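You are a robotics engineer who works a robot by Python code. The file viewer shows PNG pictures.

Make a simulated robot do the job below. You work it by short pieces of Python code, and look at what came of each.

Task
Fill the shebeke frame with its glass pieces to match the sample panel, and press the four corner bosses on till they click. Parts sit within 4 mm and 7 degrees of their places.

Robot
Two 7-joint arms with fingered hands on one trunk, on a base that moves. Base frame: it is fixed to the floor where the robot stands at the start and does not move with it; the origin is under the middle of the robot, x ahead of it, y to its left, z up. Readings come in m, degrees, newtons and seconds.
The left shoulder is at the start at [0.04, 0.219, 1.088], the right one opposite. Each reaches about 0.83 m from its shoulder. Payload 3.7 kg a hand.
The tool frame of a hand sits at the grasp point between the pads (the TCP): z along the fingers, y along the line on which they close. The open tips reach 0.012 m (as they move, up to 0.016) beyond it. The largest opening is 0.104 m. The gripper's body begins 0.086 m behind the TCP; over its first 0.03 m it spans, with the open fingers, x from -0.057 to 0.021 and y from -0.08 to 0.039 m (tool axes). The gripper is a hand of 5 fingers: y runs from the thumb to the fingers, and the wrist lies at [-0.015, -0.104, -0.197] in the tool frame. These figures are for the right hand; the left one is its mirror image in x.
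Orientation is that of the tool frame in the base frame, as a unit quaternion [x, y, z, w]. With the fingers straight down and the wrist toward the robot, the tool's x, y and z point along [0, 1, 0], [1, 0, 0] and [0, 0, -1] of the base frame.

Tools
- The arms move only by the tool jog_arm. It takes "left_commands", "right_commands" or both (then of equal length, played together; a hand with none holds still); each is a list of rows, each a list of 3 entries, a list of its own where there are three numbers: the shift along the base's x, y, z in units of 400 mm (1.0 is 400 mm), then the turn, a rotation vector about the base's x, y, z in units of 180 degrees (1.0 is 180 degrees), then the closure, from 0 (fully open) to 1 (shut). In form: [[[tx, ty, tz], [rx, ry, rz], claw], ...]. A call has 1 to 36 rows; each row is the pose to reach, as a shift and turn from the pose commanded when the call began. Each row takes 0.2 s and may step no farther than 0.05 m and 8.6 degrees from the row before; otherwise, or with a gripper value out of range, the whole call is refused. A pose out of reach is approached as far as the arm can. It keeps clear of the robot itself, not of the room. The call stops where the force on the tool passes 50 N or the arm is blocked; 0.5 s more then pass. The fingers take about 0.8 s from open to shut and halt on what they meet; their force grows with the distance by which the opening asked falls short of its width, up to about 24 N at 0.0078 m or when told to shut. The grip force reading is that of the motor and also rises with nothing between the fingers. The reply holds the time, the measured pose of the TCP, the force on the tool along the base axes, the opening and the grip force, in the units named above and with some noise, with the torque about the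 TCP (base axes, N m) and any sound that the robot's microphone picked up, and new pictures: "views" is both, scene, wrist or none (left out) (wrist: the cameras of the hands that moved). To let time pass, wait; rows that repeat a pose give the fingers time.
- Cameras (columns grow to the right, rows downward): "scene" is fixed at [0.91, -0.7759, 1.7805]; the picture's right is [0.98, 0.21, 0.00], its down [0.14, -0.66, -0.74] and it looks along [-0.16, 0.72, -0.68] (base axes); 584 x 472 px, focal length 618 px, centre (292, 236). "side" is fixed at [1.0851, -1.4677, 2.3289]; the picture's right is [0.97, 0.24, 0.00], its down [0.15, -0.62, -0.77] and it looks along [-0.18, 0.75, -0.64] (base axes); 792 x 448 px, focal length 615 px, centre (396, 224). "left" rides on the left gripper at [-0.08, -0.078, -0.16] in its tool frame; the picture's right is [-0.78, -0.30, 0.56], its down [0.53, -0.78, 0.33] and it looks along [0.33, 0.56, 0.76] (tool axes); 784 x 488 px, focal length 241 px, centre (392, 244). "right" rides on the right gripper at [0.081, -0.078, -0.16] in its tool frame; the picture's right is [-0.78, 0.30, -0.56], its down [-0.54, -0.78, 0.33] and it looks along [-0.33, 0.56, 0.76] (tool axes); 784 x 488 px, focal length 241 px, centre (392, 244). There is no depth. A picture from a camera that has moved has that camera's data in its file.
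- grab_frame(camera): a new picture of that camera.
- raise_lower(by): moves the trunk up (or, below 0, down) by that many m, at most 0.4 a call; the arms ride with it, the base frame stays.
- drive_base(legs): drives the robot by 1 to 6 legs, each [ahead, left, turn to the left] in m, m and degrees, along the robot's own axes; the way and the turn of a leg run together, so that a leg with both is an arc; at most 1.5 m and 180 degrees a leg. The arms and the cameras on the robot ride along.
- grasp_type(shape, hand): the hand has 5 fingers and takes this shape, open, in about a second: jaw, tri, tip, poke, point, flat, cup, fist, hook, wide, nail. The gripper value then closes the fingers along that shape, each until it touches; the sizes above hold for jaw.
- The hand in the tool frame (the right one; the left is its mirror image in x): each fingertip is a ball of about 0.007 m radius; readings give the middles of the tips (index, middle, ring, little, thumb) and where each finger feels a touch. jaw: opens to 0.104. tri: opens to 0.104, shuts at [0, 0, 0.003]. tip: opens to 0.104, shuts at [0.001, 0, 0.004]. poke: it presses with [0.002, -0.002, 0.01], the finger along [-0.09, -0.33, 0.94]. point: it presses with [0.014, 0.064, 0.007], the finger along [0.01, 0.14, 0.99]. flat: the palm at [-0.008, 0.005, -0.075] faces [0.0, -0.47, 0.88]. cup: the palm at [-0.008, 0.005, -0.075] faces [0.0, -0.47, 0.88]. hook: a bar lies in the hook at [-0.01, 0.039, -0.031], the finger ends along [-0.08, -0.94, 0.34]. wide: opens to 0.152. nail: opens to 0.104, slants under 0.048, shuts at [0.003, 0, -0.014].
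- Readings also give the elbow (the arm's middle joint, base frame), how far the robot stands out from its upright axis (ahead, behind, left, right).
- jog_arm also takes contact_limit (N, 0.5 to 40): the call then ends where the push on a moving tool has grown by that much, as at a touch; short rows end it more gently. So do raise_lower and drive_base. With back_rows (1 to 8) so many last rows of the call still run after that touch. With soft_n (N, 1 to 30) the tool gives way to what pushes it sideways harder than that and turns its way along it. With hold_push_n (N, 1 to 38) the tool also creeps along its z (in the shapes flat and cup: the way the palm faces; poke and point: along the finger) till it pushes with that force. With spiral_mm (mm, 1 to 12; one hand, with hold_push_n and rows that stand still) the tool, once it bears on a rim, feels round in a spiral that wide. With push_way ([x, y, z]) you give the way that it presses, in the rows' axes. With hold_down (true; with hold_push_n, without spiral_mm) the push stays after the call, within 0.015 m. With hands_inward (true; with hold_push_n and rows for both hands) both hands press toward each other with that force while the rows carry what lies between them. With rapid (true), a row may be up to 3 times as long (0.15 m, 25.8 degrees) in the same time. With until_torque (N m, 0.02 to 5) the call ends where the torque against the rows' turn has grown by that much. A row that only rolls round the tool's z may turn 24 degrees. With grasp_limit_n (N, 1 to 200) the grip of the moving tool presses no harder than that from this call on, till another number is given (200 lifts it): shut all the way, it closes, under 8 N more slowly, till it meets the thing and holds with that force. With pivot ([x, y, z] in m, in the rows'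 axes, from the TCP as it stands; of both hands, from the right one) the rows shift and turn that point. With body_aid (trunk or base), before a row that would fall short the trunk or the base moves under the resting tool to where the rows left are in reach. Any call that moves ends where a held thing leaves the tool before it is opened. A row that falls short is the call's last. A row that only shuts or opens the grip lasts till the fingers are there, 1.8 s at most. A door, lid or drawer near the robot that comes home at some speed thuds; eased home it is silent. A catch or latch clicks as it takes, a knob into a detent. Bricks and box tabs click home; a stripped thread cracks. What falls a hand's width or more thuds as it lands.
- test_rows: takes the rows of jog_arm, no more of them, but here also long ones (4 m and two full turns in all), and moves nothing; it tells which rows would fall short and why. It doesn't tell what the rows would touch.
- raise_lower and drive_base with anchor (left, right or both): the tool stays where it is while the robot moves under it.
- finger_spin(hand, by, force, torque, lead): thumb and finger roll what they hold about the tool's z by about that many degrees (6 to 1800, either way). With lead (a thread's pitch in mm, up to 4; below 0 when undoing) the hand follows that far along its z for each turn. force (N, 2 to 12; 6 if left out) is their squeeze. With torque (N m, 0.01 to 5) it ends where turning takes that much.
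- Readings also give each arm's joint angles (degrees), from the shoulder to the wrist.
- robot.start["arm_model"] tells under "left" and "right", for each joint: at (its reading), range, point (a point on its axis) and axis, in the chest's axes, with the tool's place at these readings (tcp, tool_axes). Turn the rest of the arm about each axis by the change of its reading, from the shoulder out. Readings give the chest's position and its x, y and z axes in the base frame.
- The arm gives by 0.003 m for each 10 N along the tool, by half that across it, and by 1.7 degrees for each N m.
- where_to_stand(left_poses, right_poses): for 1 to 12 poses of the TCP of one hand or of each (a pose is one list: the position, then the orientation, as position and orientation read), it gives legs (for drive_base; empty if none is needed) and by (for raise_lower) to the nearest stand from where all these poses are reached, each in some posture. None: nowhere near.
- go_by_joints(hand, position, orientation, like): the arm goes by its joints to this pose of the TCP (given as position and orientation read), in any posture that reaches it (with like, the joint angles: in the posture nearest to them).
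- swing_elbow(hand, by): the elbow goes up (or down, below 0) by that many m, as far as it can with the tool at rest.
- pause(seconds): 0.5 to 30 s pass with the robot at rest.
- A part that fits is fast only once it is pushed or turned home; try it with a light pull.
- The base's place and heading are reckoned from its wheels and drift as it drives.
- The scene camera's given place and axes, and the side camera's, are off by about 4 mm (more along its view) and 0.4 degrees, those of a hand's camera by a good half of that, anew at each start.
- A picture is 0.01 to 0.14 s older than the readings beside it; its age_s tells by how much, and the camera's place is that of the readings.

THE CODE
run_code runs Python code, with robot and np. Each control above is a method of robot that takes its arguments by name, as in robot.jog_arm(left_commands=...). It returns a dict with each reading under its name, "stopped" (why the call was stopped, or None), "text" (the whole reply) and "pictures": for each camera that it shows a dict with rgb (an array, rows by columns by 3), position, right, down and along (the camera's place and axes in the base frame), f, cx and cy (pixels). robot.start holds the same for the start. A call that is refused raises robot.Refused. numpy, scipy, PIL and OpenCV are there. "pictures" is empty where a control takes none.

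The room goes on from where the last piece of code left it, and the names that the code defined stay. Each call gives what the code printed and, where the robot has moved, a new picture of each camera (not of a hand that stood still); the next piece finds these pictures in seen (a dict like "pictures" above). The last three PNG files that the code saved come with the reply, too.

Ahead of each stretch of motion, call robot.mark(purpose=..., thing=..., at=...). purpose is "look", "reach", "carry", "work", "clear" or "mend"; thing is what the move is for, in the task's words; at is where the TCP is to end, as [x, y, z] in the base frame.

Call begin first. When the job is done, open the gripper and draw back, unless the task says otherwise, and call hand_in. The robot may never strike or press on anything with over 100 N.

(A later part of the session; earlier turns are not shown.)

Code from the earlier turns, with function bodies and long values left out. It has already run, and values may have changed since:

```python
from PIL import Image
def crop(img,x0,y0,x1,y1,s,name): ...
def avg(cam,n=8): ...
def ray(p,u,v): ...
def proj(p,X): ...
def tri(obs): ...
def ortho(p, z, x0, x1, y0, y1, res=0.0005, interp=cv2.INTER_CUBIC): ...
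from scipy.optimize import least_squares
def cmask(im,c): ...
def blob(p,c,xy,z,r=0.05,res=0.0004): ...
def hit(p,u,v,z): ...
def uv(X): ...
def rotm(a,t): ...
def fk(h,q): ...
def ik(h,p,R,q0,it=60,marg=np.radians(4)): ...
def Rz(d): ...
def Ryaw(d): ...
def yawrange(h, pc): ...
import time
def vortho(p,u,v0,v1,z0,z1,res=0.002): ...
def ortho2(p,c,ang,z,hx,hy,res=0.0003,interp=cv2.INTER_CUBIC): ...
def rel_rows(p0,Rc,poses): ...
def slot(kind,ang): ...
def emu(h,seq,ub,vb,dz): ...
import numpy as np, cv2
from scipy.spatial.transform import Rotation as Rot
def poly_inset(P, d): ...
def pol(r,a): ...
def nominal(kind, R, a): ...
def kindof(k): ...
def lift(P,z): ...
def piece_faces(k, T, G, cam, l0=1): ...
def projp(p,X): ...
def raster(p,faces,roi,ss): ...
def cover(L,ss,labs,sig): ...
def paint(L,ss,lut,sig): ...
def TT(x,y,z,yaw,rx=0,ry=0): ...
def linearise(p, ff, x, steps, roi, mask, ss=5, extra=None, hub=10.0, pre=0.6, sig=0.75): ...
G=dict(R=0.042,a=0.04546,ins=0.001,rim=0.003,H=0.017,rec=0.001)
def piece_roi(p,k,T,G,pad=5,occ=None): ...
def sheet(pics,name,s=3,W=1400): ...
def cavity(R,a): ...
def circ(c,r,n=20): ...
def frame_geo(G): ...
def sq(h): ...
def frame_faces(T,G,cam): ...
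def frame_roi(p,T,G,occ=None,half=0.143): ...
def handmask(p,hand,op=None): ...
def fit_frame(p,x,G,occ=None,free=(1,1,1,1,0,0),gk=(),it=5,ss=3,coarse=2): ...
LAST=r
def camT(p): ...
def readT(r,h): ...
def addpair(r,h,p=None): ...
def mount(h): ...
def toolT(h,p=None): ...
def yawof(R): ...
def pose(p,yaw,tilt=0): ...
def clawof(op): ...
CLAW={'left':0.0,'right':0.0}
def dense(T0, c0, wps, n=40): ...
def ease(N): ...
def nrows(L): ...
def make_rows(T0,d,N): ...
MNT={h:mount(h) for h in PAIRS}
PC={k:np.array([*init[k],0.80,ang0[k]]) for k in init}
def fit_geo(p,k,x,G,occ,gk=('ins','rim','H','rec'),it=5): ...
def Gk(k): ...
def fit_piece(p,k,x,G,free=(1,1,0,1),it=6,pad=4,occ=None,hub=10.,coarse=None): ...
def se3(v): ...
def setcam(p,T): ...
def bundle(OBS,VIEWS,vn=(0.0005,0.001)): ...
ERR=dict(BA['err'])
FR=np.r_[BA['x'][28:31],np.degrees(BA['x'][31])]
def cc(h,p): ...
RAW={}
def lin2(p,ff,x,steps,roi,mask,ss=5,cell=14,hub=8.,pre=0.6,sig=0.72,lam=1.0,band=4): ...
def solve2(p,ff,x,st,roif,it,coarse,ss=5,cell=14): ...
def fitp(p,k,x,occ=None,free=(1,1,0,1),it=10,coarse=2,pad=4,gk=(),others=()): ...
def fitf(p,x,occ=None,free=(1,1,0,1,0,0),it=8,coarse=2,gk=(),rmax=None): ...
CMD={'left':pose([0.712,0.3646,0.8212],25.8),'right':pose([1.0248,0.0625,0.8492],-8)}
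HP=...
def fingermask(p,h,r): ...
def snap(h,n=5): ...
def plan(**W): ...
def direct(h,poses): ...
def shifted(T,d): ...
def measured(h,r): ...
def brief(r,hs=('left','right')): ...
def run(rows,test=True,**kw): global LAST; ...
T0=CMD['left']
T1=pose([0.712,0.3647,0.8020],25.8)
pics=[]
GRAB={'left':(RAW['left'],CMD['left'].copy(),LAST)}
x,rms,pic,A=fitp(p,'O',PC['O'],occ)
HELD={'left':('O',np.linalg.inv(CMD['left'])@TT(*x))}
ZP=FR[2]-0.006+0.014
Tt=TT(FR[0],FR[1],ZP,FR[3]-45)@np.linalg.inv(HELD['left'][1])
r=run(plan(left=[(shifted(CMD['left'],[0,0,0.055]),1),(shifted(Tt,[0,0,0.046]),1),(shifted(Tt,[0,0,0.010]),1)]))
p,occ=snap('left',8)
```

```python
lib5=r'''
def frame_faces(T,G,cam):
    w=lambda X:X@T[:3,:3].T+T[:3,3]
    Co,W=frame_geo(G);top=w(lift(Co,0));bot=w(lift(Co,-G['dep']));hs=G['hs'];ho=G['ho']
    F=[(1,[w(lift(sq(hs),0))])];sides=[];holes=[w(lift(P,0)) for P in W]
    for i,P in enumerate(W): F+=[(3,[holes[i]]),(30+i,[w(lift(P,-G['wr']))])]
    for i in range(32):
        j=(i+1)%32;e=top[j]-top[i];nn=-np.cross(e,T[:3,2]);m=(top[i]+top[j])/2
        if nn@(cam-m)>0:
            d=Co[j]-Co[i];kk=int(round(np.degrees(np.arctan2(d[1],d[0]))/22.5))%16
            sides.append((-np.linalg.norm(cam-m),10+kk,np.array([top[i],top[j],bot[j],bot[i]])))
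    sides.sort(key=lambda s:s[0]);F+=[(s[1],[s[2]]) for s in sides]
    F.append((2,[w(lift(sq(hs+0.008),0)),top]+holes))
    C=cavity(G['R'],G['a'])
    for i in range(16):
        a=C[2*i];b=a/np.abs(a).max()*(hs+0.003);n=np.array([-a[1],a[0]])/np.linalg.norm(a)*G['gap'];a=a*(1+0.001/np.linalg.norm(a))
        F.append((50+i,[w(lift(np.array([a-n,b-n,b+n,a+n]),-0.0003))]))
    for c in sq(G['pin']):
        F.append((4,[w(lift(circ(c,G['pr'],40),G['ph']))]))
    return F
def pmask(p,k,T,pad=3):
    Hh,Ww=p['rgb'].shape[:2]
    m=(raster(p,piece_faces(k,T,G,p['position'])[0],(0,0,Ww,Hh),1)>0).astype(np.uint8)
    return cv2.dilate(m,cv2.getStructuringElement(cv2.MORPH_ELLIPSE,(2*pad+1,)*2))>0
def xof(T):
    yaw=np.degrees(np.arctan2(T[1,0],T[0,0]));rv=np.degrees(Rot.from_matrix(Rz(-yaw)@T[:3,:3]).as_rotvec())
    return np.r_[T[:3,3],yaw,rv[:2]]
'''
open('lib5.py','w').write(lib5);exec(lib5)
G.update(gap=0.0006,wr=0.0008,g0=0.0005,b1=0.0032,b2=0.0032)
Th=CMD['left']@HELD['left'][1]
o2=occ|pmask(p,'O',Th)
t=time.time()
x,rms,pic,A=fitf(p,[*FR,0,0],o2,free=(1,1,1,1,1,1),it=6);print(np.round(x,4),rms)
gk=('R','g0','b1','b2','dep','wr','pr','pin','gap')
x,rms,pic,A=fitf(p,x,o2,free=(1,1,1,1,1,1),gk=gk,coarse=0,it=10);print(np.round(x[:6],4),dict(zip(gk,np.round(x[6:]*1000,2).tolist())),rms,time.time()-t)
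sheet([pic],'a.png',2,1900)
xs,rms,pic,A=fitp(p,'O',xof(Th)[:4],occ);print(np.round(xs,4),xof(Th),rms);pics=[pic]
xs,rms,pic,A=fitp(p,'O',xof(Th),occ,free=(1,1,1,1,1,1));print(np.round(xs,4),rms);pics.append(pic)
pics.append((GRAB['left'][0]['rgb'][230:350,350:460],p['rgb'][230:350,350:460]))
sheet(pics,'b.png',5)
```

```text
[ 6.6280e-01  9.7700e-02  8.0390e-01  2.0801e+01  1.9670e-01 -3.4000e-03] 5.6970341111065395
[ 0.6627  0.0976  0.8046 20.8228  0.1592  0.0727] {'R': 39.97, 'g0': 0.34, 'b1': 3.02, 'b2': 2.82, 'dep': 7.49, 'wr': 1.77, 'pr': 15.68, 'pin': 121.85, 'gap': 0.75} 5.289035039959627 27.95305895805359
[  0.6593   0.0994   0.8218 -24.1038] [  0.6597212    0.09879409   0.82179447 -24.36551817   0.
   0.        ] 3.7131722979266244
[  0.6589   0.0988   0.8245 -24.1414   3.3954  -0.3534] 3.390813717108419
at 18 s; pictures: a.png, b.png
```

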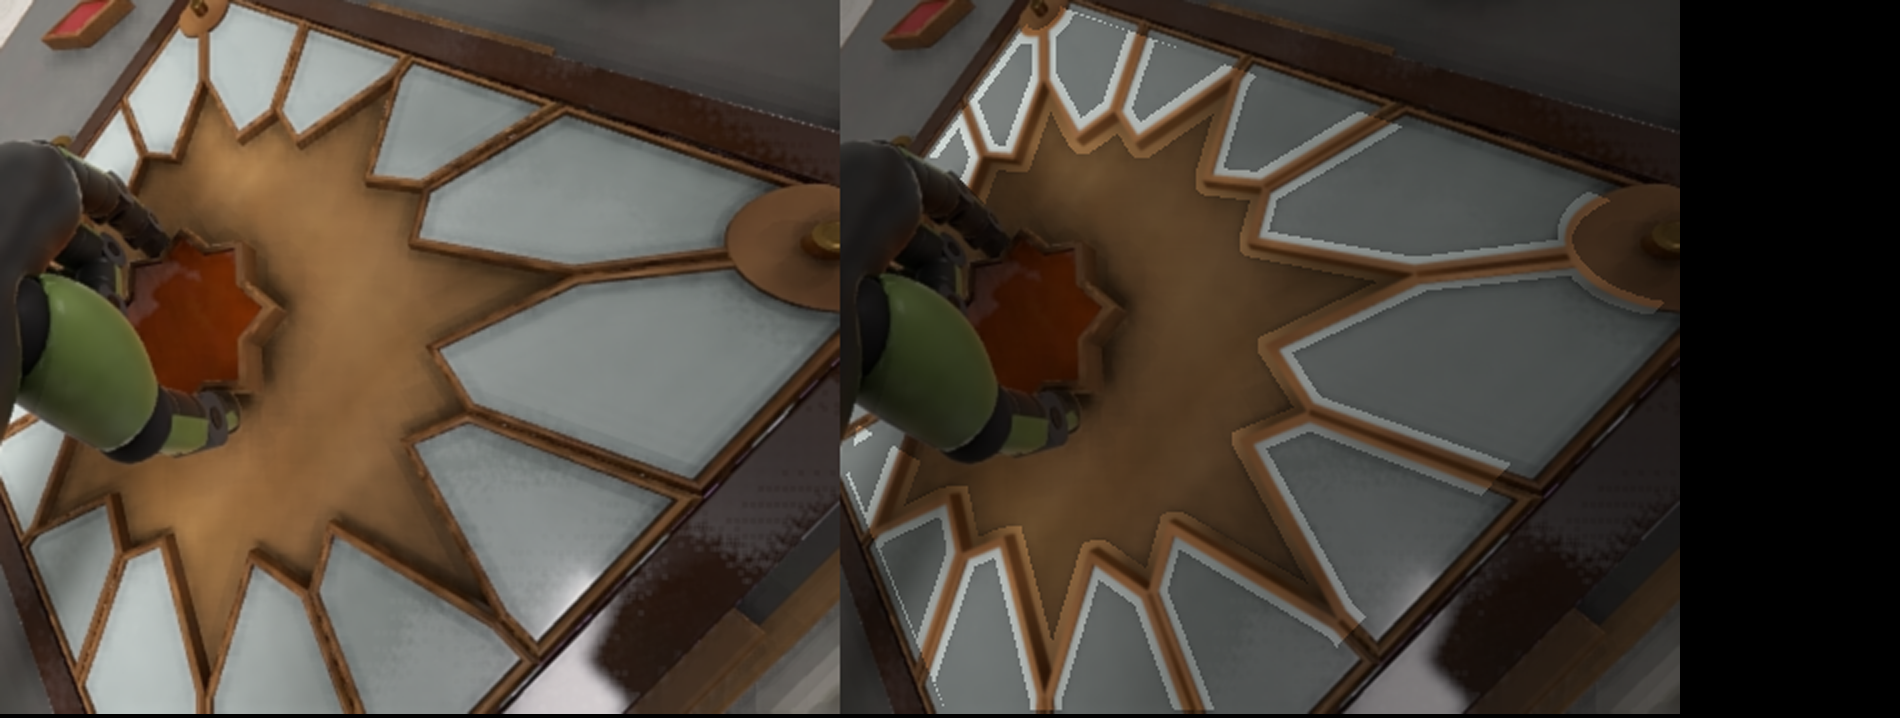

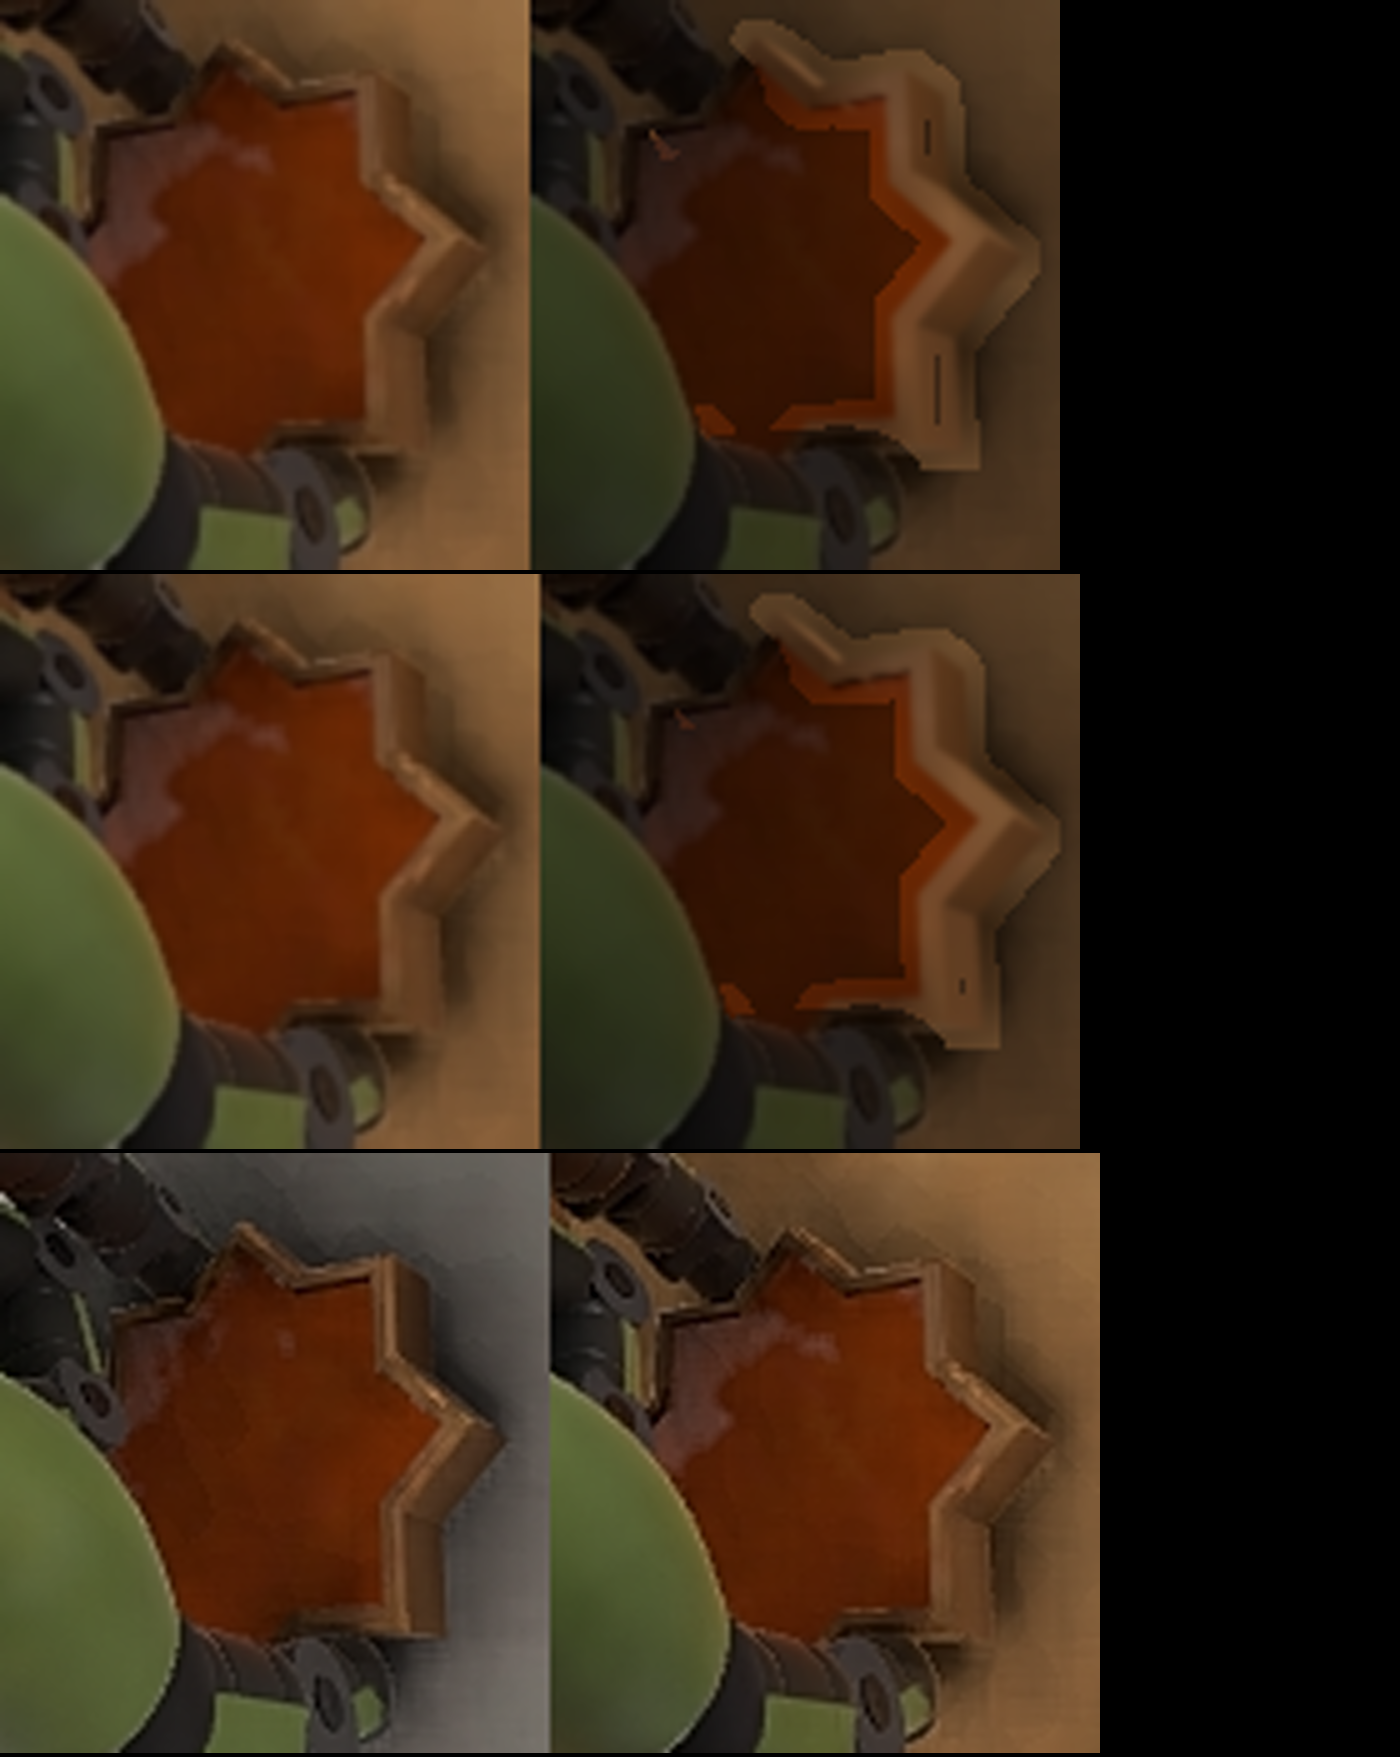

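```python
G.update(g0=0.0004,b1=0.003,b2=0.0029,dep=0.007,wr=0.0016,pr=0.0157,pin=0.122,gap=0.0007)
T0=CMD['left'].copy();dx=np.array([0.0033,-0.0017,0])
ps=[(shifted(T0,dx*min(1,f)+[0,0,-d/1000]),1) for f,d in [(0.6,3),(1,6),(1,7.5),(1,8.5),(1,9.5),(1,10.5),(1,11.5),(1,12.5),(1,13.5),(1,14.5)]]
r=run(direct('left',ps),contact_limit=2.0)
CMD['left']=shifted(T0,dx+[0,0,CMD['left'][2,3]-T0[2,3]])
p,occ=snap('left',8)
Th=CMD['left']@HELD['left'][1];o2=occ|pmask(p,'O',Th)
x,rms,pic,A=fitf(p,[0.6627,0.0976,0.8046,20.8,0,0],o2,free=(1,1,1,1,1,1),it=6);print(np.round(x,4),rms)
for zz in (Th[2,3],x[2]+0.007):
    xs,rms,pic,A=fitp(p,'O',[*Th[:2,3],zz,-24.2],occ);print(np.round(xs,4),xof(Th),rms)
```

```text
t 19.7 stopped stopped in row 7 (left hand): the force on the tool changed by as much as was asked; the commanded pose now lies on the row's line, as far along as the tool got chest z 1.1653
  left cmd [0.6614 0.0989 0.8118] yaw -1.5 read-cmd [-0.   0.2  0.9] cam-cmd [ 0.  -0.2 -0.9] [ 0.03  0.01 -0.03]
     F [0.1, 0.1, 1.0] open 0.0576 grip 6.4 idx [0.0001 0.0333 0.0042] thumb [ 0.0001 -0.0385  0.0025] q [37.6, 25.1, -72.2, 125.0, 13.0, -88.9, 58.6] elb [0.4251, 0.3669, 0.929]
  > left_touch: [[0.0009, 0.0298, 0.0037], -, -, -, [0.002, -0.033, 0.0029]]
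  > stopped in row 7 (left hand): the force on the tool changed by as much as was asked; the commanded pose now lies on the row's line, as far along as the tool got
[ 0.6619  0.0983  0.8053 20.8108  0.2501  0.0409] 5.466742109729643
[  0.6632   0.098    0.8126 -24.3886] [  0.6630212    0.09709409   0.81259788 -24.36551817   0.
   0.        ] 3.8714051090452064
[  0.6634   0.0981   0.8123 -24.4053] [  0.6630212    0.09709409   0.81259788 -24.36551817   0.
   0.        ] 3.9594041123484103
at 20 s; pictures: scene, left, side
```

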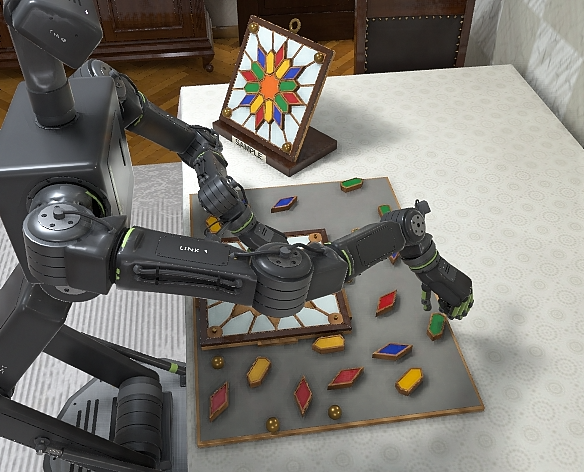

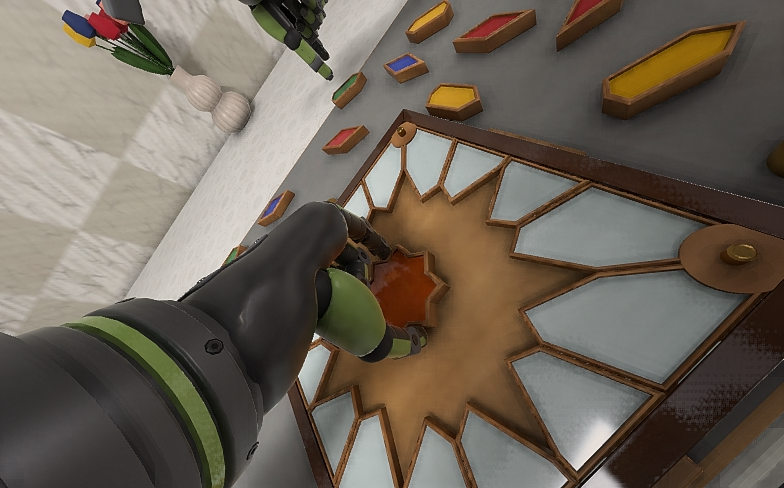

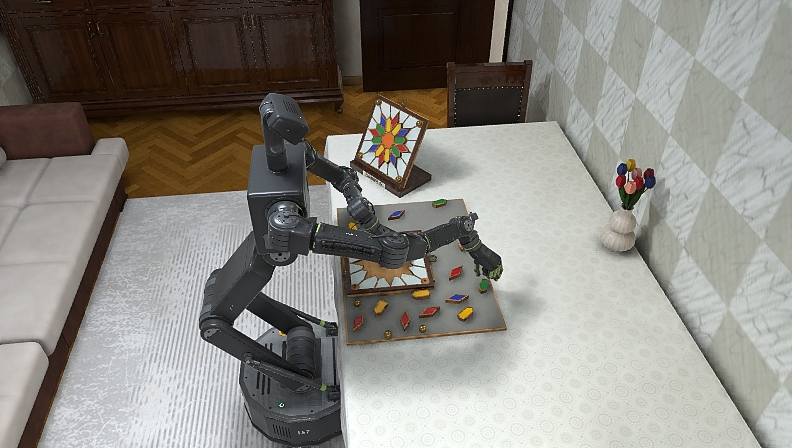

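```python
pics=[]
pl=setcam(p,np.linalg.inv(TT(*x)@np.linalg.inv(TT(FR[0],FR[1],0.8046,FR[3])))@camT(p))
for k in ['Y3','Y2','R2','R1','B2','Y1']:
    xs,rms,pic,A=fitp(pl,k,PC[k],occ,gk=('ins','rim','H','rec'),it=14);print(k,np.round(xs[:4],4),np.round((xs[:2]-PC[k][:2])*1000,1),np.round(xs[4:]*1000,2),round(rms,1));pics.append(pic)
raw,Tc,rr_=GRAB['left'];pg=setcam(raw,Tc@MNT['left']@ERR['left']);og=fingermask(pg,'left',rr_)
for k in ['B3','G3','B1','G2','O']:
    xs,rms,pic,A=fitp(pg,k,PC[k],og,gk=('ins','rim','H','rec'),it=14);print(k,np.round(xs[:4],4),np.round(xs[4:]*1000,2),round(rms,1));pics.append(pic)
sheet(pics,'a.png',4,1900)
```

```text
Y3 [   0.6961   -0.1243    0.8028 -102.1924] [ 0.  -0.5] [ 0.54  2.82 14.7   2.28] 3.7
Y2 [ 8.151000e-01 -3.160000e-02  8.028000e-01 -1.560947e+02] [-0.4  0.1] [ 0.7   3.72 14.07  0.  ] 5.0
R2 [ 0.8592 -0.1029  0.8028 43.9671] [-0.3 -0.1] [ 0.46  4.27 14.05 -0.93] 4.6
R1 [ 0.9136  0.1003  0.8028 64.3741] [ 0.8 -0.3] [ 0.46  2.58 14.84  1.99] 3.7
B2 [ 9.40300e-01 -2.19000e-02  8.02800e-01  2.65115e+01] [ 1.6 -0.2] [ 0.12  3.56 14.67  2.67] 4.6
Y1 [ 0.9766 -0.0826  0.8028 57.7226] [-0.6  0.2] [ 0.45  4.55 13.95 -2.22] 4.2
B3 [ 0.6316  0.3692  0.8028 50.8534] [ 0.38  3.13 14.75  2.3 ] 4.4
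G3 [  0.8314   0.2833   0.8028 -73.1143] [ 0.39  3.57 14.12  2.01] 4.6
B1 [ 0.9123  0.2606  0.8028 95.818 ] [ 0.4   3.9  14.37  1.61] 4.7
G2 [  0.8852   0.3853   0.8028 -67.9545] [-0.44  3.95 14.47  2.85] 6.0
O [0.7128 0.3651 0.8028 2.9261] [ 0.19  3.43 13.44  1.06] 3.5
at 20 s; pictures: none, as the robot has not moved
```

```python
G.update(rec=0.002,rim=0.00315,H=0.0142,ins=0.00045,dep=0.0078,wr=0.0018)
FR[2]=0.8046;DZP=0.0063
x,rms,pic,A=fitf(p,x,o2,free=(1,1,1,1,1,1),it=6,coarse=0);print(np.round(x,4),rms)
xs,rms,pic,A=fitp(p,'O',[*Th[:2,3],x[2]+DZP,-24.2],occ);print(np.round(xs,4),rms)
d=np.r_[x[:2]-xs[:2],0]*0.85;dy=(x[3]-45-xs[3]);print(d,dy)
T0=CMD['left'].copy();T1=pose(T0[:3,3]+d+[0,0,0.0003],yawof(T0[:3,:3])+dy*0.7)
r=run(direct('left',[(T1,1)]))
p,occ=snap('left',8)
Th=CMD['left']@HELD['left'][1];o2=occ|pmask(p,'O',Th)
x,rms,pic,A=fitf(p,x,o2,free=(1,1,1,1,1,1),it=6);print(np.round(x,4),rms)
xs,rms,pic,A=fitp(p,'O',[*Th[:2,3],x[2]+DZP,-24.2],occ);print(np.round(xs,4),rms,(xs[:2]-x[:2])*1000,xs[3]-x[3]+45)
```

```text
[ 0.662   0.0984  0.8054 20.8044  0.2229  0.047 ] 5.4401460247505025
[  0.6639   0.0985   0.8117 -24.479 ] 3.809955984871148
[-0.00159926 -0.00014801  0.        ] 0.2833858870995094
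t 20.9 stopped None chest z 1.1653
  left cmd [0.6605 0.0973 0.8121] yaw -1.2 read-cmd [-0.4  2.4  1.4] cam-cmd [-1.1  3.1 -1.2] [-0.02  0.05 -0.38]
     F [0.6, 0.6, 0.0] open 0.0576 grip 6.1 idx [0.0001 0.0333 0.0042] thumb [ 0.0001 -0.0385  0.0025] q [37.5, 25.4, -72.3, 125.4, 12.9, -89.0, 58.7] elb [0.4224, 0.3657, 0.927]
  > left_touch: [[0.0009, 0.0299, 0.0036], -, -, -, [0.0013, -0.0327, 0.0026]]
[ 0.6623  0.0981  0.8057 21.0304  0.2233  0.04  ] 5.211016132494107
[  0.6623   0.0984   0.812  -24.3966] 3.6112399654171665 [0.02005057 0.22081047] -0.42704095693230215
at 21 s; pictures: scene, side
```

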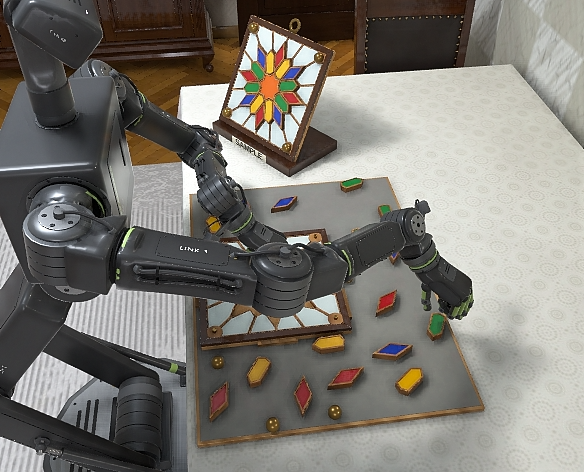

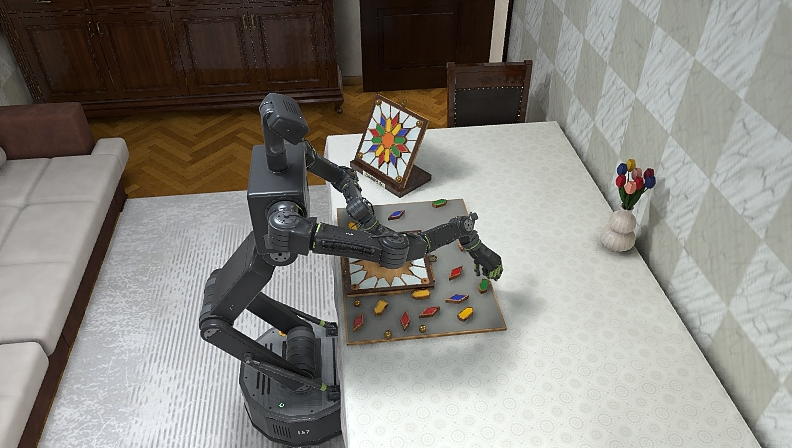

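```python
lib6=r'''
PLACED={}   # name -> x,y,z,yaw in the world model
LOOSE=set(PC)-{'O'}
LOG=[]
def inview(p,k,x,occ,frac=0.25):
    F_,top,bot=piece_faces(k,TT(*x),G,p['position'])
    if ((top-p['position'])@p['along']).min()<0.04: return False
    q=projp(p,top);Hh,Ww=p['rgb'].shape[:2]
    if q.min()<3 or q[:,0].max()>Ww-4 or q[:,1].max()>Hh-4: return False
    m=pmask(p,k,TT(*x),0)
    return occ[m].mean()<frac
def allmask(p,skip=()):
    m=np.zeros(p['rgb'].shape[:2],bool)
    for k,x in PLACED.items():
        if k not in skip and (x[:3]-p['position'])@p['along']>0.04: m|=pmask(p,k,TT(*x),3)
    return m
def recam(h,p): return setcam(p,CMD[h]@MNT[h]@ERR[h])
TILT={'left':np.zeros(2),'right':np.zeros(2)}
def loc_frame(h,p,occ,verbose=True):
    # measure the frame, then move the belief so that the frame is where the model has it
    o2=occ|allmask(p)
    if h in HELD: o2=o2|pmask(p,HELD[h][0],CMD[h]@HELD[h][1],4)
    x,rms,pic,A=fitf(p,[*FR,0,0],o2,free=(1,1,1,1,1,1),it=9,coarse=3)
    if verbose: print('  frame seen off by',np.round((x[:3]-FR[:3])*1000,2),np.round(x[3:]-[FR[3],0,0],2),'rms %.1f'%rms)
    W=TT(*FR)@np.linalg.inv(TT(*x));return W,pic
def loc_mat(h,p,occ,skip=()):
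    obs=[];sk=allmask(p)
    for k in sorted(LOOSE,key=lambda k:np.linalg.norm(PC[k][:2]-p['position'][:2])):
        if k in skip or len(obs)>=6 or not inview(p,k,PC[k],occ): continue
        x,rms,pic,A=fitp(p,k,PC[k],occ)
        if x is not None and rms<9: obs.append((k,projp(p,x[:3])[0],x))
    c=TT(*CMD[h][:3,3],0);C=camT(p);pp={q:p[q] for q in('f','cx','cy')}
    def res(v):
        q=setcam(pp,c@se3(v)@np.linalg.inv(c)@C)
        return np.r_[np.ravel([(projp(q,PC[k][:3])[0]-u)/0.3 for k,u,_ in obs]),v/[.003,.003,.0012,.002,.002,.004]]
    s=least_squares(res,np.zeros(6),loss='soft_l1',x_scale=0.001);v=s.x
    print('  by',[o[0] for o in obs],'hand is off by',np.round(v[:3]*1000,2),np.round(np.degrees(v[3:]),2),'res',np.round(np.abs(s.fun[:-6]).max()*0.3,2) if obs else None)
    return c@se3(v)@np.linalg.inv(c)
def apply_loc(h,W):
    # keep the commanded tool upright: take over place and yaw only
    T=W@CMD[h];dy=np.degrees(Rot.from_matrix(W[:3,:3]).as_rotvec()[2])
    N=CMD[h].copy();N[:3,3]=T[:3,3];N[:3,:3]=Rz(dy)@CMD[h][:3,:3];CMD[h]=N
    return T
def yawpath(T0,T1,y0,y1,z0,z1,claw,tilt0=0,tilt1=0):
    # up, over, down; the yaw goes from y0 to y1 as given (not the short way)
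    n=max(1,int(np.ceil(abs(y1-y0)/120)));a=np.r_[T0[:2,3],z0];b=np.r_[T1[:2,3],z1];w=[]
    for i in range(n+1):
        f=i/n;w.append((pose(a+(b-a)*f,y0+(y1-y0)*f,tilt0+(tilt1-tilt0)*f),claw))
    return w+[(T1,claw)]
def unwrap(h,y):
    c=-40 if h=='left' else 80
    return (y-c+180)%360+c-180
def leave_to(h,T1,op_rel,op_next,zc=0.858,tilt0=0,tilt1=0,go=True):
    T0=CMD[h];c1=clawof(op_rel)
    w=yawpath(T0,T1,unwrap(h,yawof(T0[:3,:3])),unwrap(h,yawof(T1[:3,:3])),zc,zc,clawof(op_next),tilt0,tilt1);w[0]=(w[0][0],c1)
    old=CLAW[h];CLAW[h]=c1;rows=plan(**{h:w});CLAW[h]=old
    if abs(old-c1)>1e-3: rows[h+'_commands'].insert(0,[[0,0,0],[0,0,0],c1])
    if not go: return rows
    r=run(rows)
    if r is not None: HELD.pop(h,None)
    return r
'''
open('lib6.py','w').write(lib6);exec(lib6)
W=TT(*FR)@np.linalg.inv(TT(*x));apply_loc('left',W)
PLACED['O']=xof(W@TT(*xs))[:4];print(PLACED,CMD['left'][:3,3])
T1=pose([*PC['G3'][:2],0.826],PC['G3'][3]+90)
robot.mark(purpose='reach',thing='green petal glass piece',at=[float(v) for v in T1[:3,3]])
r=leave_to('left',T1,0.070,0.043)
p,occ=snap('left');W=loc_mat('left',p,occ,skip=['G3'])
x,rms,pic,A=fitp(setcam(p,W@camT(p)),'G3',PC['G3'],occ);print(x,PC['G3'],rms);sheet([pic],'a.png',5)
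```

```text
{'O': array([  0.65973001,   0.09903619,   0.81089924, -24.79234963])} [0.65792447 0.09800405 0.81101703]
t 24.4 stopped None chest z 1.1659
  left cmd [0.8307 0.2845 0.826 ] yaw 17.5 read-cmd [2.1 2.2 0.8] cam-cmd [ 1.5  2.6 -0.8] [ 0.14 -0.04  0.28]
     F [-0.2, 1.7, 0.2] open 0.043 grip 0.1 idx [-0.0003  0.0278  0.0039] thumb [-0.0001 -0.0301  0.0028] q [49.8, 26.2, -56.3, 88.5, 26.7, -73.8, 47.6] elb [0.4612, 0.3903, 0.9774]
  by ['B1', 'R1'] hand is off by [ 1.72 -0.44 -0.99] [ 0.03  0.01 -0.06] res 0.07
[  0.830568     0.28486282   0.80282328 -72.88023976] [  0.83066296   0.28454616   0.80282328 -72.47943133] 4.722676515193558
at 24 s; pictures: scene, left, side, a.png
```

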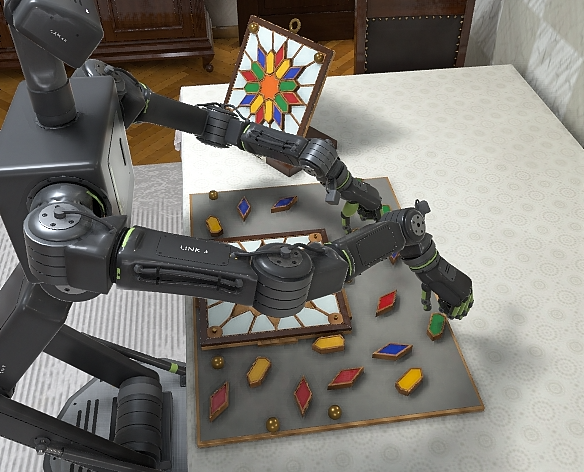

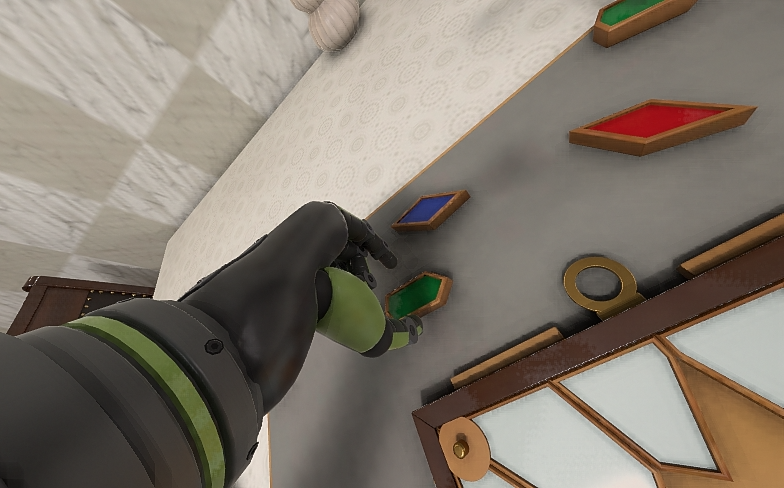

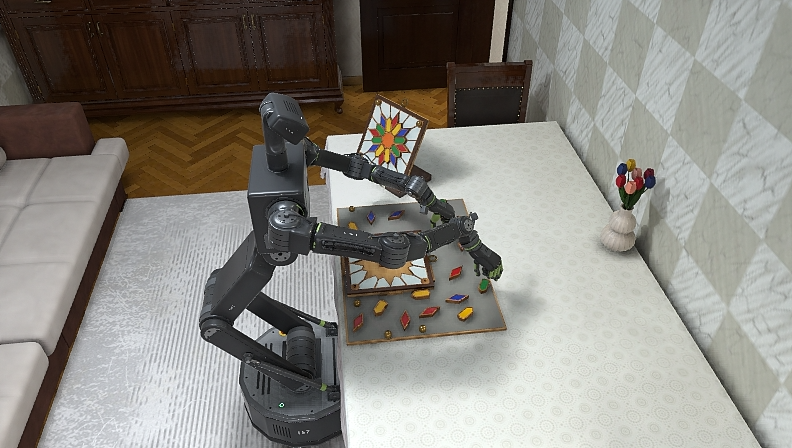

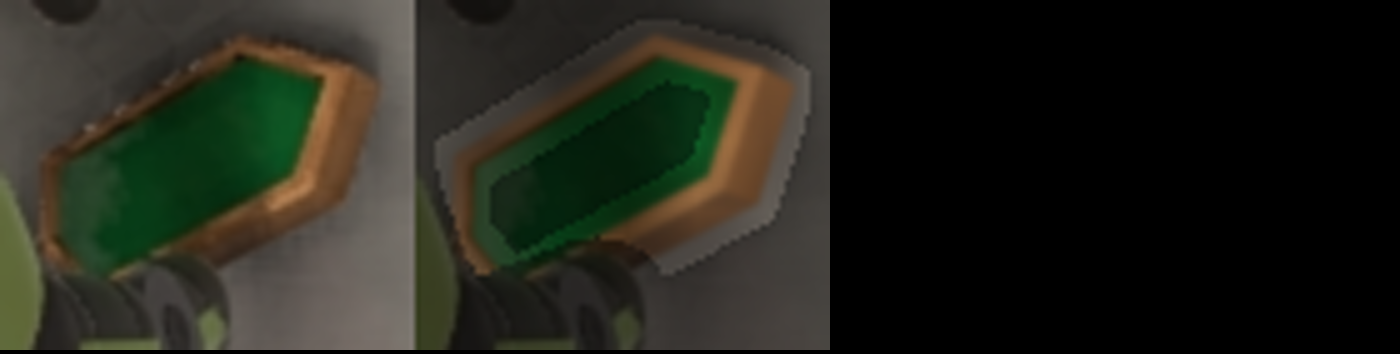

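```python
lib7=r'''
PINCH={'left':np.array([-0.0003,0.0005]),'right':np.array([0.0,0.0])}
def look_pick(h,k,name='a.png'):
    p,occ=snap(h);W=loc_mat(h,p,occ,skip=[k]);pw=setcam(p,W@camT(p))
    x,rms,pic,A=fitp(pw,k,PC[k],occ,coarse=3);apply_loc(h,W)
    print('  ',k,np.round(x,4),'moved',np.round((x[:2]-PC[k][:2])*1000,1),round(x[3]-PC[k][3],1),'rms %.1f'%rms);sheet([pic],name,5)
    ok=np.linalg.norm(x[:2]-PC[k][:2])<0.004 and rms<9
    if ok: PC[k]=x
    return ok
def grasp_pose(h,k,dyaw,z,tilt=0,along=0.0):
    x=PC[k];T=pose([*(x[:2]+pol(along,x[3])),z-0.0035],x[3]+dyaw,tilt)
    T[:3,3]-=T[:3,:3]@[*PINCH[h],0.0035];return T
def grab(h,k,T1,force=6):
    T0=CMD[h];c=CLAW[h];dz=T0[2,3]-T1[2,3]
    ps=[(shifted(T1,[0,0,dz*f]),c) for f in (0.72,0.36,0.1,0)]+[(T1,1.0)]
    r=run(direct(h,ps),grasp_limit_n=force,contact_limit=5)
    if r is None or r['stopped']: return False
    LOOSE.discard(k)
    p,occ=snap(h,8);W=loc_mat(h,p,occ);pw=setcam(p,W@camT(p))
    x,rms,pic,A=fitp(pw,k,PC[k],occ,coarse=3);apply_loc(h,W);sheet([pic],'a.png',5)
    # in-hand pose as the nominal (upright) camera model sees it
    HELD[h]=(k,np.linalg.inv(camT(pw)@np.linalg.inv(MNT[h]@ERR[h]))@TT(*x));GRAB[h]=(RAW[h],CMD[h].copy(),r)
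    print('  held',k,'shift on closing',np.round((x[:2]-PC[k][:2])*1000,2),round(x[3]-PC[k][3],2),'in tool',np.round(HELD[h][1][:3,3]*1000,2),'rms %.1f'%rms)
    return True
def slotx(k,ang,out=0.0):
    rc=nominal(kindof(k),G['R'],G['a'])[1];a=FR[3]+ang
    return np.r_[FR[:2]+pol(rc+out,a),FR[2]+DZP,a]
def tool_for(h,x,tilt=0):
    T=TT(*x)@np.linalg.inv(HELD[h][1]);N=pose(T[:3,3],yawof(T[:3,:3]),tilt);return N
def carry(h,T1,zc=0.856,tilt0=0,tilt1=0,go=True):
    T0=CMD[h]
    w=yawpath(T0,T1,unwrap(h,yawof(T0[:3,:3])),unwrap(h,yawof(T1[:3,:3])),zc,zc,1.0,tilt0,tilt1)
    rows=plan(**{h:w})
    return run(rows) if go else rows
def look_place(h,z=None,name='a.png',others=True):
    # relocate by the frame; measure the held piece and the ones already laid
    p,occ=snap(h,8);W,picf=loc_frame(h,p,occ);pw=setcam(p,W@camT(p));Tw=apply_loc(h,W);k=HELD[h][0]
    x0=xof(Tw@HELD[h][1])[:4]
    if z is not None: x0[2]=z
    x,rms,pic,A=fitp(pw,k,x0,occ,pad=-1,coarse=0,it=10);pics=[pic]
    print('  held',k,'at',np.round(x,4),'vs grasp',np.round((x[:2]-x0[:2])*1000,2),round(x[3]-x0[3],2),'rms %.1f'%rms)
    hm=occ|pmask(pw,k,TT(*x),2)
    if others: pics+=refit_placed(pw,hm)
    sheet(pics,name,4,1700)
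    return x0,x,pw,occ
SLOT={'O':None}
def err_of(k,x):
    t=np.r_[FR[:2],0,FR[3]] if k=='O' else slotx(k,SLOT[k]);d=Rz(-t[3])[:2,:2]@(x[:2]-t[:2]);m={'S':45,'D':180,'P':360}[kindof(k)]
    return np.round(np.r_[d*1000,(x[3]-t[3]+m/2)%m-m/2],2)
def refit_placed(pw,hm,keys=None,update=True):
    pics=[]
    for j in (keys or list(PLACED)):
        if not inview(pw,j,PLACED[j],hm,0.4): continue
        o=hm.copy()
        top=raster(pw,[(1,[piece_faces(j,TT(*PLACED[j]),G,pw['position'])[1]])],(0,0,o.shape[1],o.shape[0]),1)
        o|=~(cv2.erode(top,np.ones((2,2),np.uint8))>0)
        xj,rms,pic,A=fitp(pw,j,PLACED[j],o,pad=1,coarse=0,it=10)
        if xj is None: continue
        print('   laid',j,'out/left/turn',err_of(j,xj),'was',err_of(j,PLACED[j]),'rms %.1f'%rms);pics.append(pic)
        if update and rms<8: PLACED[j]=xj
    return pics
'''
open('lib7.py','w').write(lib7);exec(lib7)
if look_pick('left','G3'):
    T1=grasp_pose('left','G3',90,0.8022+0.0000);print(T1[:3,3])
    robot.mark(purpose='reach',thing='green petal glass piece',at=[float(v) for v in T1[:3,3]])
    grab('left','G3',T1)
```

```text
by ['B1', 'R1'] hand is off by [ 1.78 -0.47 -1.  ] [ 0.03  0.01 -0.07] res 0.07
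   G3 [  0.8306   0.2848   0.8028 -72.9265] moved [-0.1  0.2] -0.4 rms 4.6
[0.83003334 0.28493342 0.8022    ]
t 27.2 stopped None chest z 1.1659
  left cmd [0.83   0.2849 0.8022] yaw 17.1 read-cmd [-1.3  2.   1.1] cam-cmd [-1.   2.1  0.8] [ 0.   -0.01  0.34]
     F [0.4, 0.3, -0.3] open 0.0256 grip 5.5 idx [0.0001 0.021  0.0042] thumb [-0.0001 -0.0193  0.0029] q [47.7, 26.4, -56.8, 87.2, 25.4, -70.8, 47.4] elb [0.4535, 0.387, 0.9726]
  > left_touch: [[-0.0008, 0.0164, 0.0043], -, -, -, [-0.0004, -0.0137, 0.0025]]
  by ['B1'] hand is off by [-1.55  1.45 -0.09] [0.   0.   0.01] res 0.02
  held G3 shift on closing [2.16 0.95] -0.84 in tool [-1.87  3.91 -0.71] rms 4.3
at 27 s; pictures: scene, left, side, a.png
```

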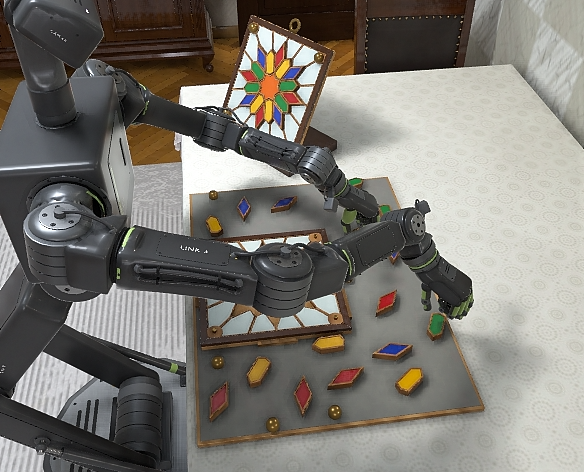

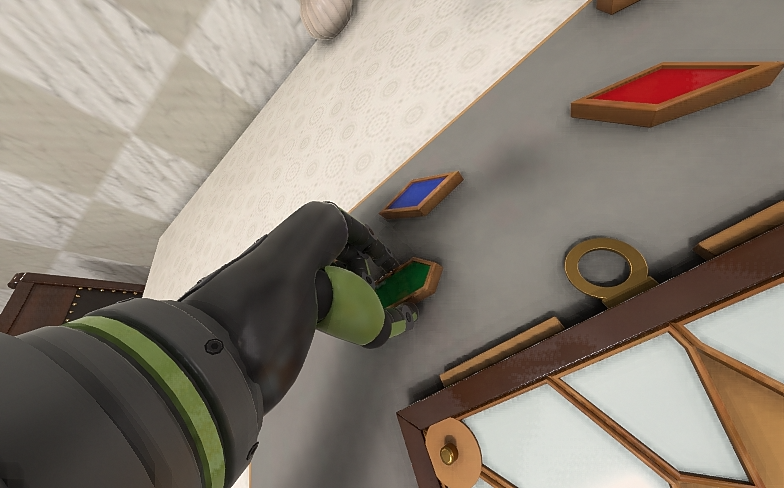

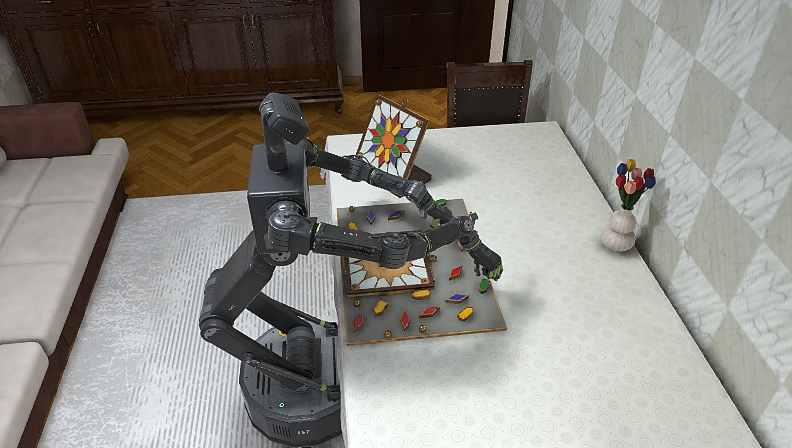

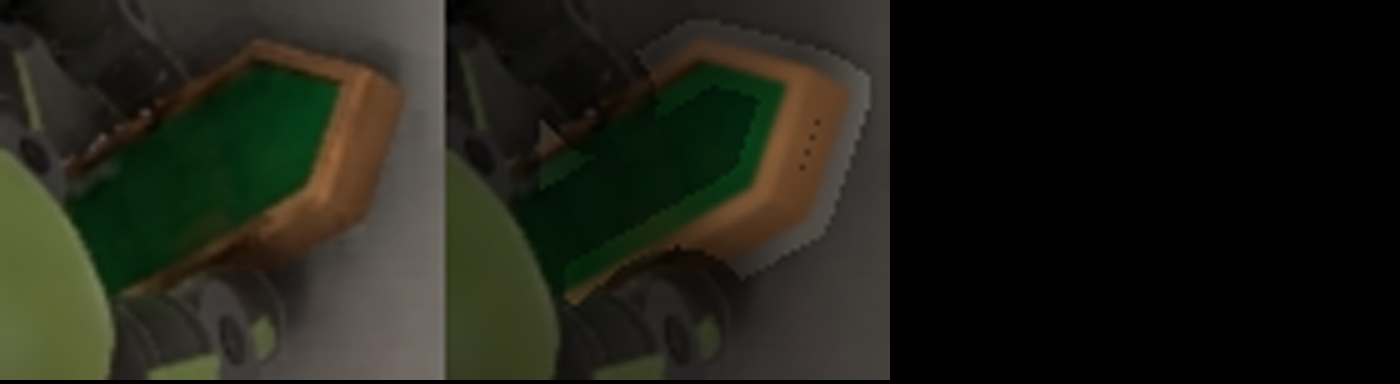

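```python
PINCH['left']=np.array([-0.0003,0.003])
SLOT['G3']=-112.5
xh=slotx('G3',SLOT['G3'],0.0045);xh[2]+=0.011
T1=tool_for('left',xh);print(T1[:3,3],yawof(T1[:3,:3]))
robot.mark(purpose='carry',thing='green petal glass piece',at=[float(v) for v in tool_for('left',slotx('G3',SLOT['G3']))[:3,3]])
r=carry('left',T1)
x0,x,pw,occ=look_place('left');print(err_of('G3',x),x[2]-FR[2]-DZP)
```

```text
[0.65367693 0.03403065 0.82119086] -1.0151379963967857
t 30.0 stopped None chest z 1.1649
  left cmd [0.6537 0.034  0.8212] yaw -1.0 read-cmd [ 3.3 -0.   1.8] cam-cmd [ 3.3 -0.1  1.1] [-0.   -0.27  0.4 ]
     F [1.0, -0.3, -0.1] open 0.0254 grip 6.6 idx [0.0001 0.021  0.0042] thumb [ 0.0004 -0.0188  0.0028] q [38.9, 13.2, -77.3, 122.1, 8.7, -97.7, 63.7] elb [0.4574, 0.3135, 0.9191]
  > left_touch: [[-0.0003, 0.0161, 0.0034], -, -, -, [0.0018, -0.0136, 0.0029]]
  frame seen off by [-0.35  1.14 -0.88] [-0.46  0.19  0.14] rms 5.0
  held G3 at [ 6.58500e-01  3.13000e-02  8.22900e-01 -9.34492e+01] vs grasp [0.16 0.27] -2.04 rms 3.7
[ 5.31  1.02 -1.58] 0.012029747677571562
at 30 s; pictures: scene, left, side, a.png
```

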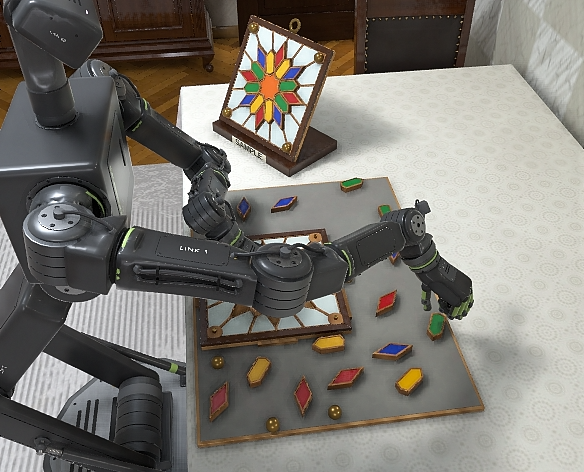

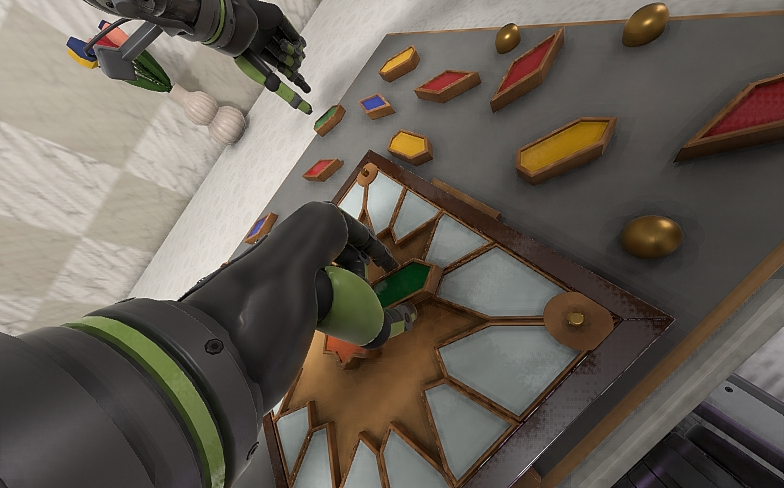

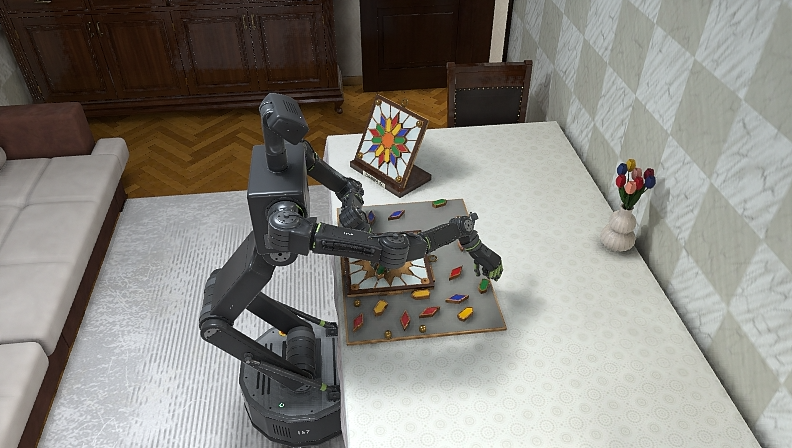

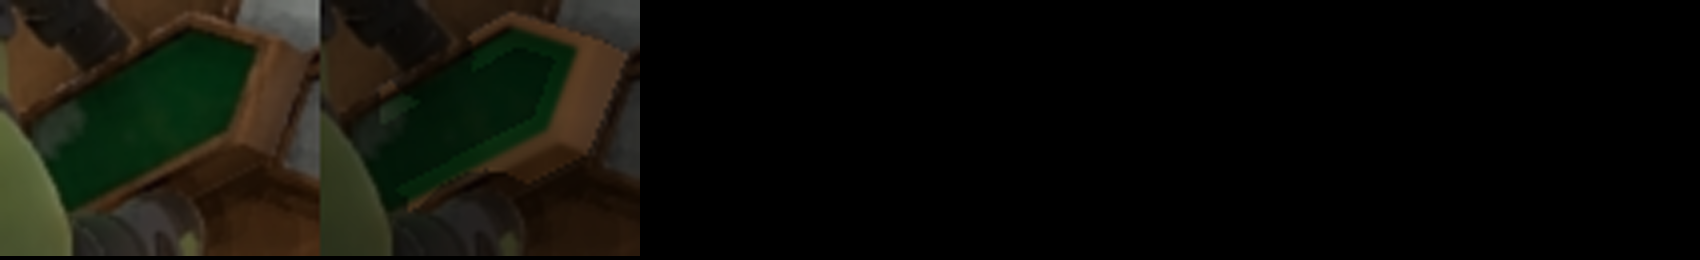

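```python
def bright(im,g=0.6): return (255*(im/255.)**g).astype(np.uint8)
def overlay(p,k,x,roi,s=9,col=(0,255,255)):
    im=cv2.resize(bright(p['rgb'][roi[1]:roi[3],roi[0]:roi[2]]),None,fx=s,fy=s,interpolation=cv2.INTER_CUBIC)
    for kk,xx in (zip(k,x) if isinstance(k,list) else [(k,x)]):
        F_,top,bot=piece_faces(kk,TT(*xx),G,p['position'])
        for P_ in (top,F_[0][1][0]):
            q=(projp(p,P_)-roi[:2])*s-.5;cv2.polylines(im,[np.round(q*16).astype(np.int32)],True,col,1,cv2.LINE_AA,4)
    return im
raw,Tc,rr_=GRAB['left'];pg=setcam(raw,Tc@MNT['left']@ERR['left'])
roi=(365,245,455,325)
xp,rms,pic,A=fitp(pw,'G3',np.r_[x0,0,0],occ,free=(1,1,0,1,1,1),pad=-1,coarse=0);print(np.round(xp,4),rms)
xq,rms,pic,A=fitp(pg,'G3',xof(Tc@HELD['left'][1])[:4],fingermask(pg,'left',rr_),pad=-1,coarse=0);print(np.round(xq,4),xof(Tc@HELD['left'][1])[:4],rms)
Image.fromarray(np.vstack([np.hstack([overlay(pg,[],[],roi),overlay(pw,[],[],roi)]),np.hstack([overlay(pg,'G3',xof(Tc@HELD['left'][1]),roi),overlay(pw,'G3',x0,roi)])])).save('a.png')
```

```text
[ 6.5860e-01  3.1700e-02  8.2290e-01 -9.1873e+01  6.0180e-01  3.4403e+00] 3.647478744638638
[  0.8328   0.2857   0.8028 -73.8577] [  0.83276415   0.28574479   0.80282336 -73.76915502] 4.424274389491995
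at 30 s; pictures: a.png
```

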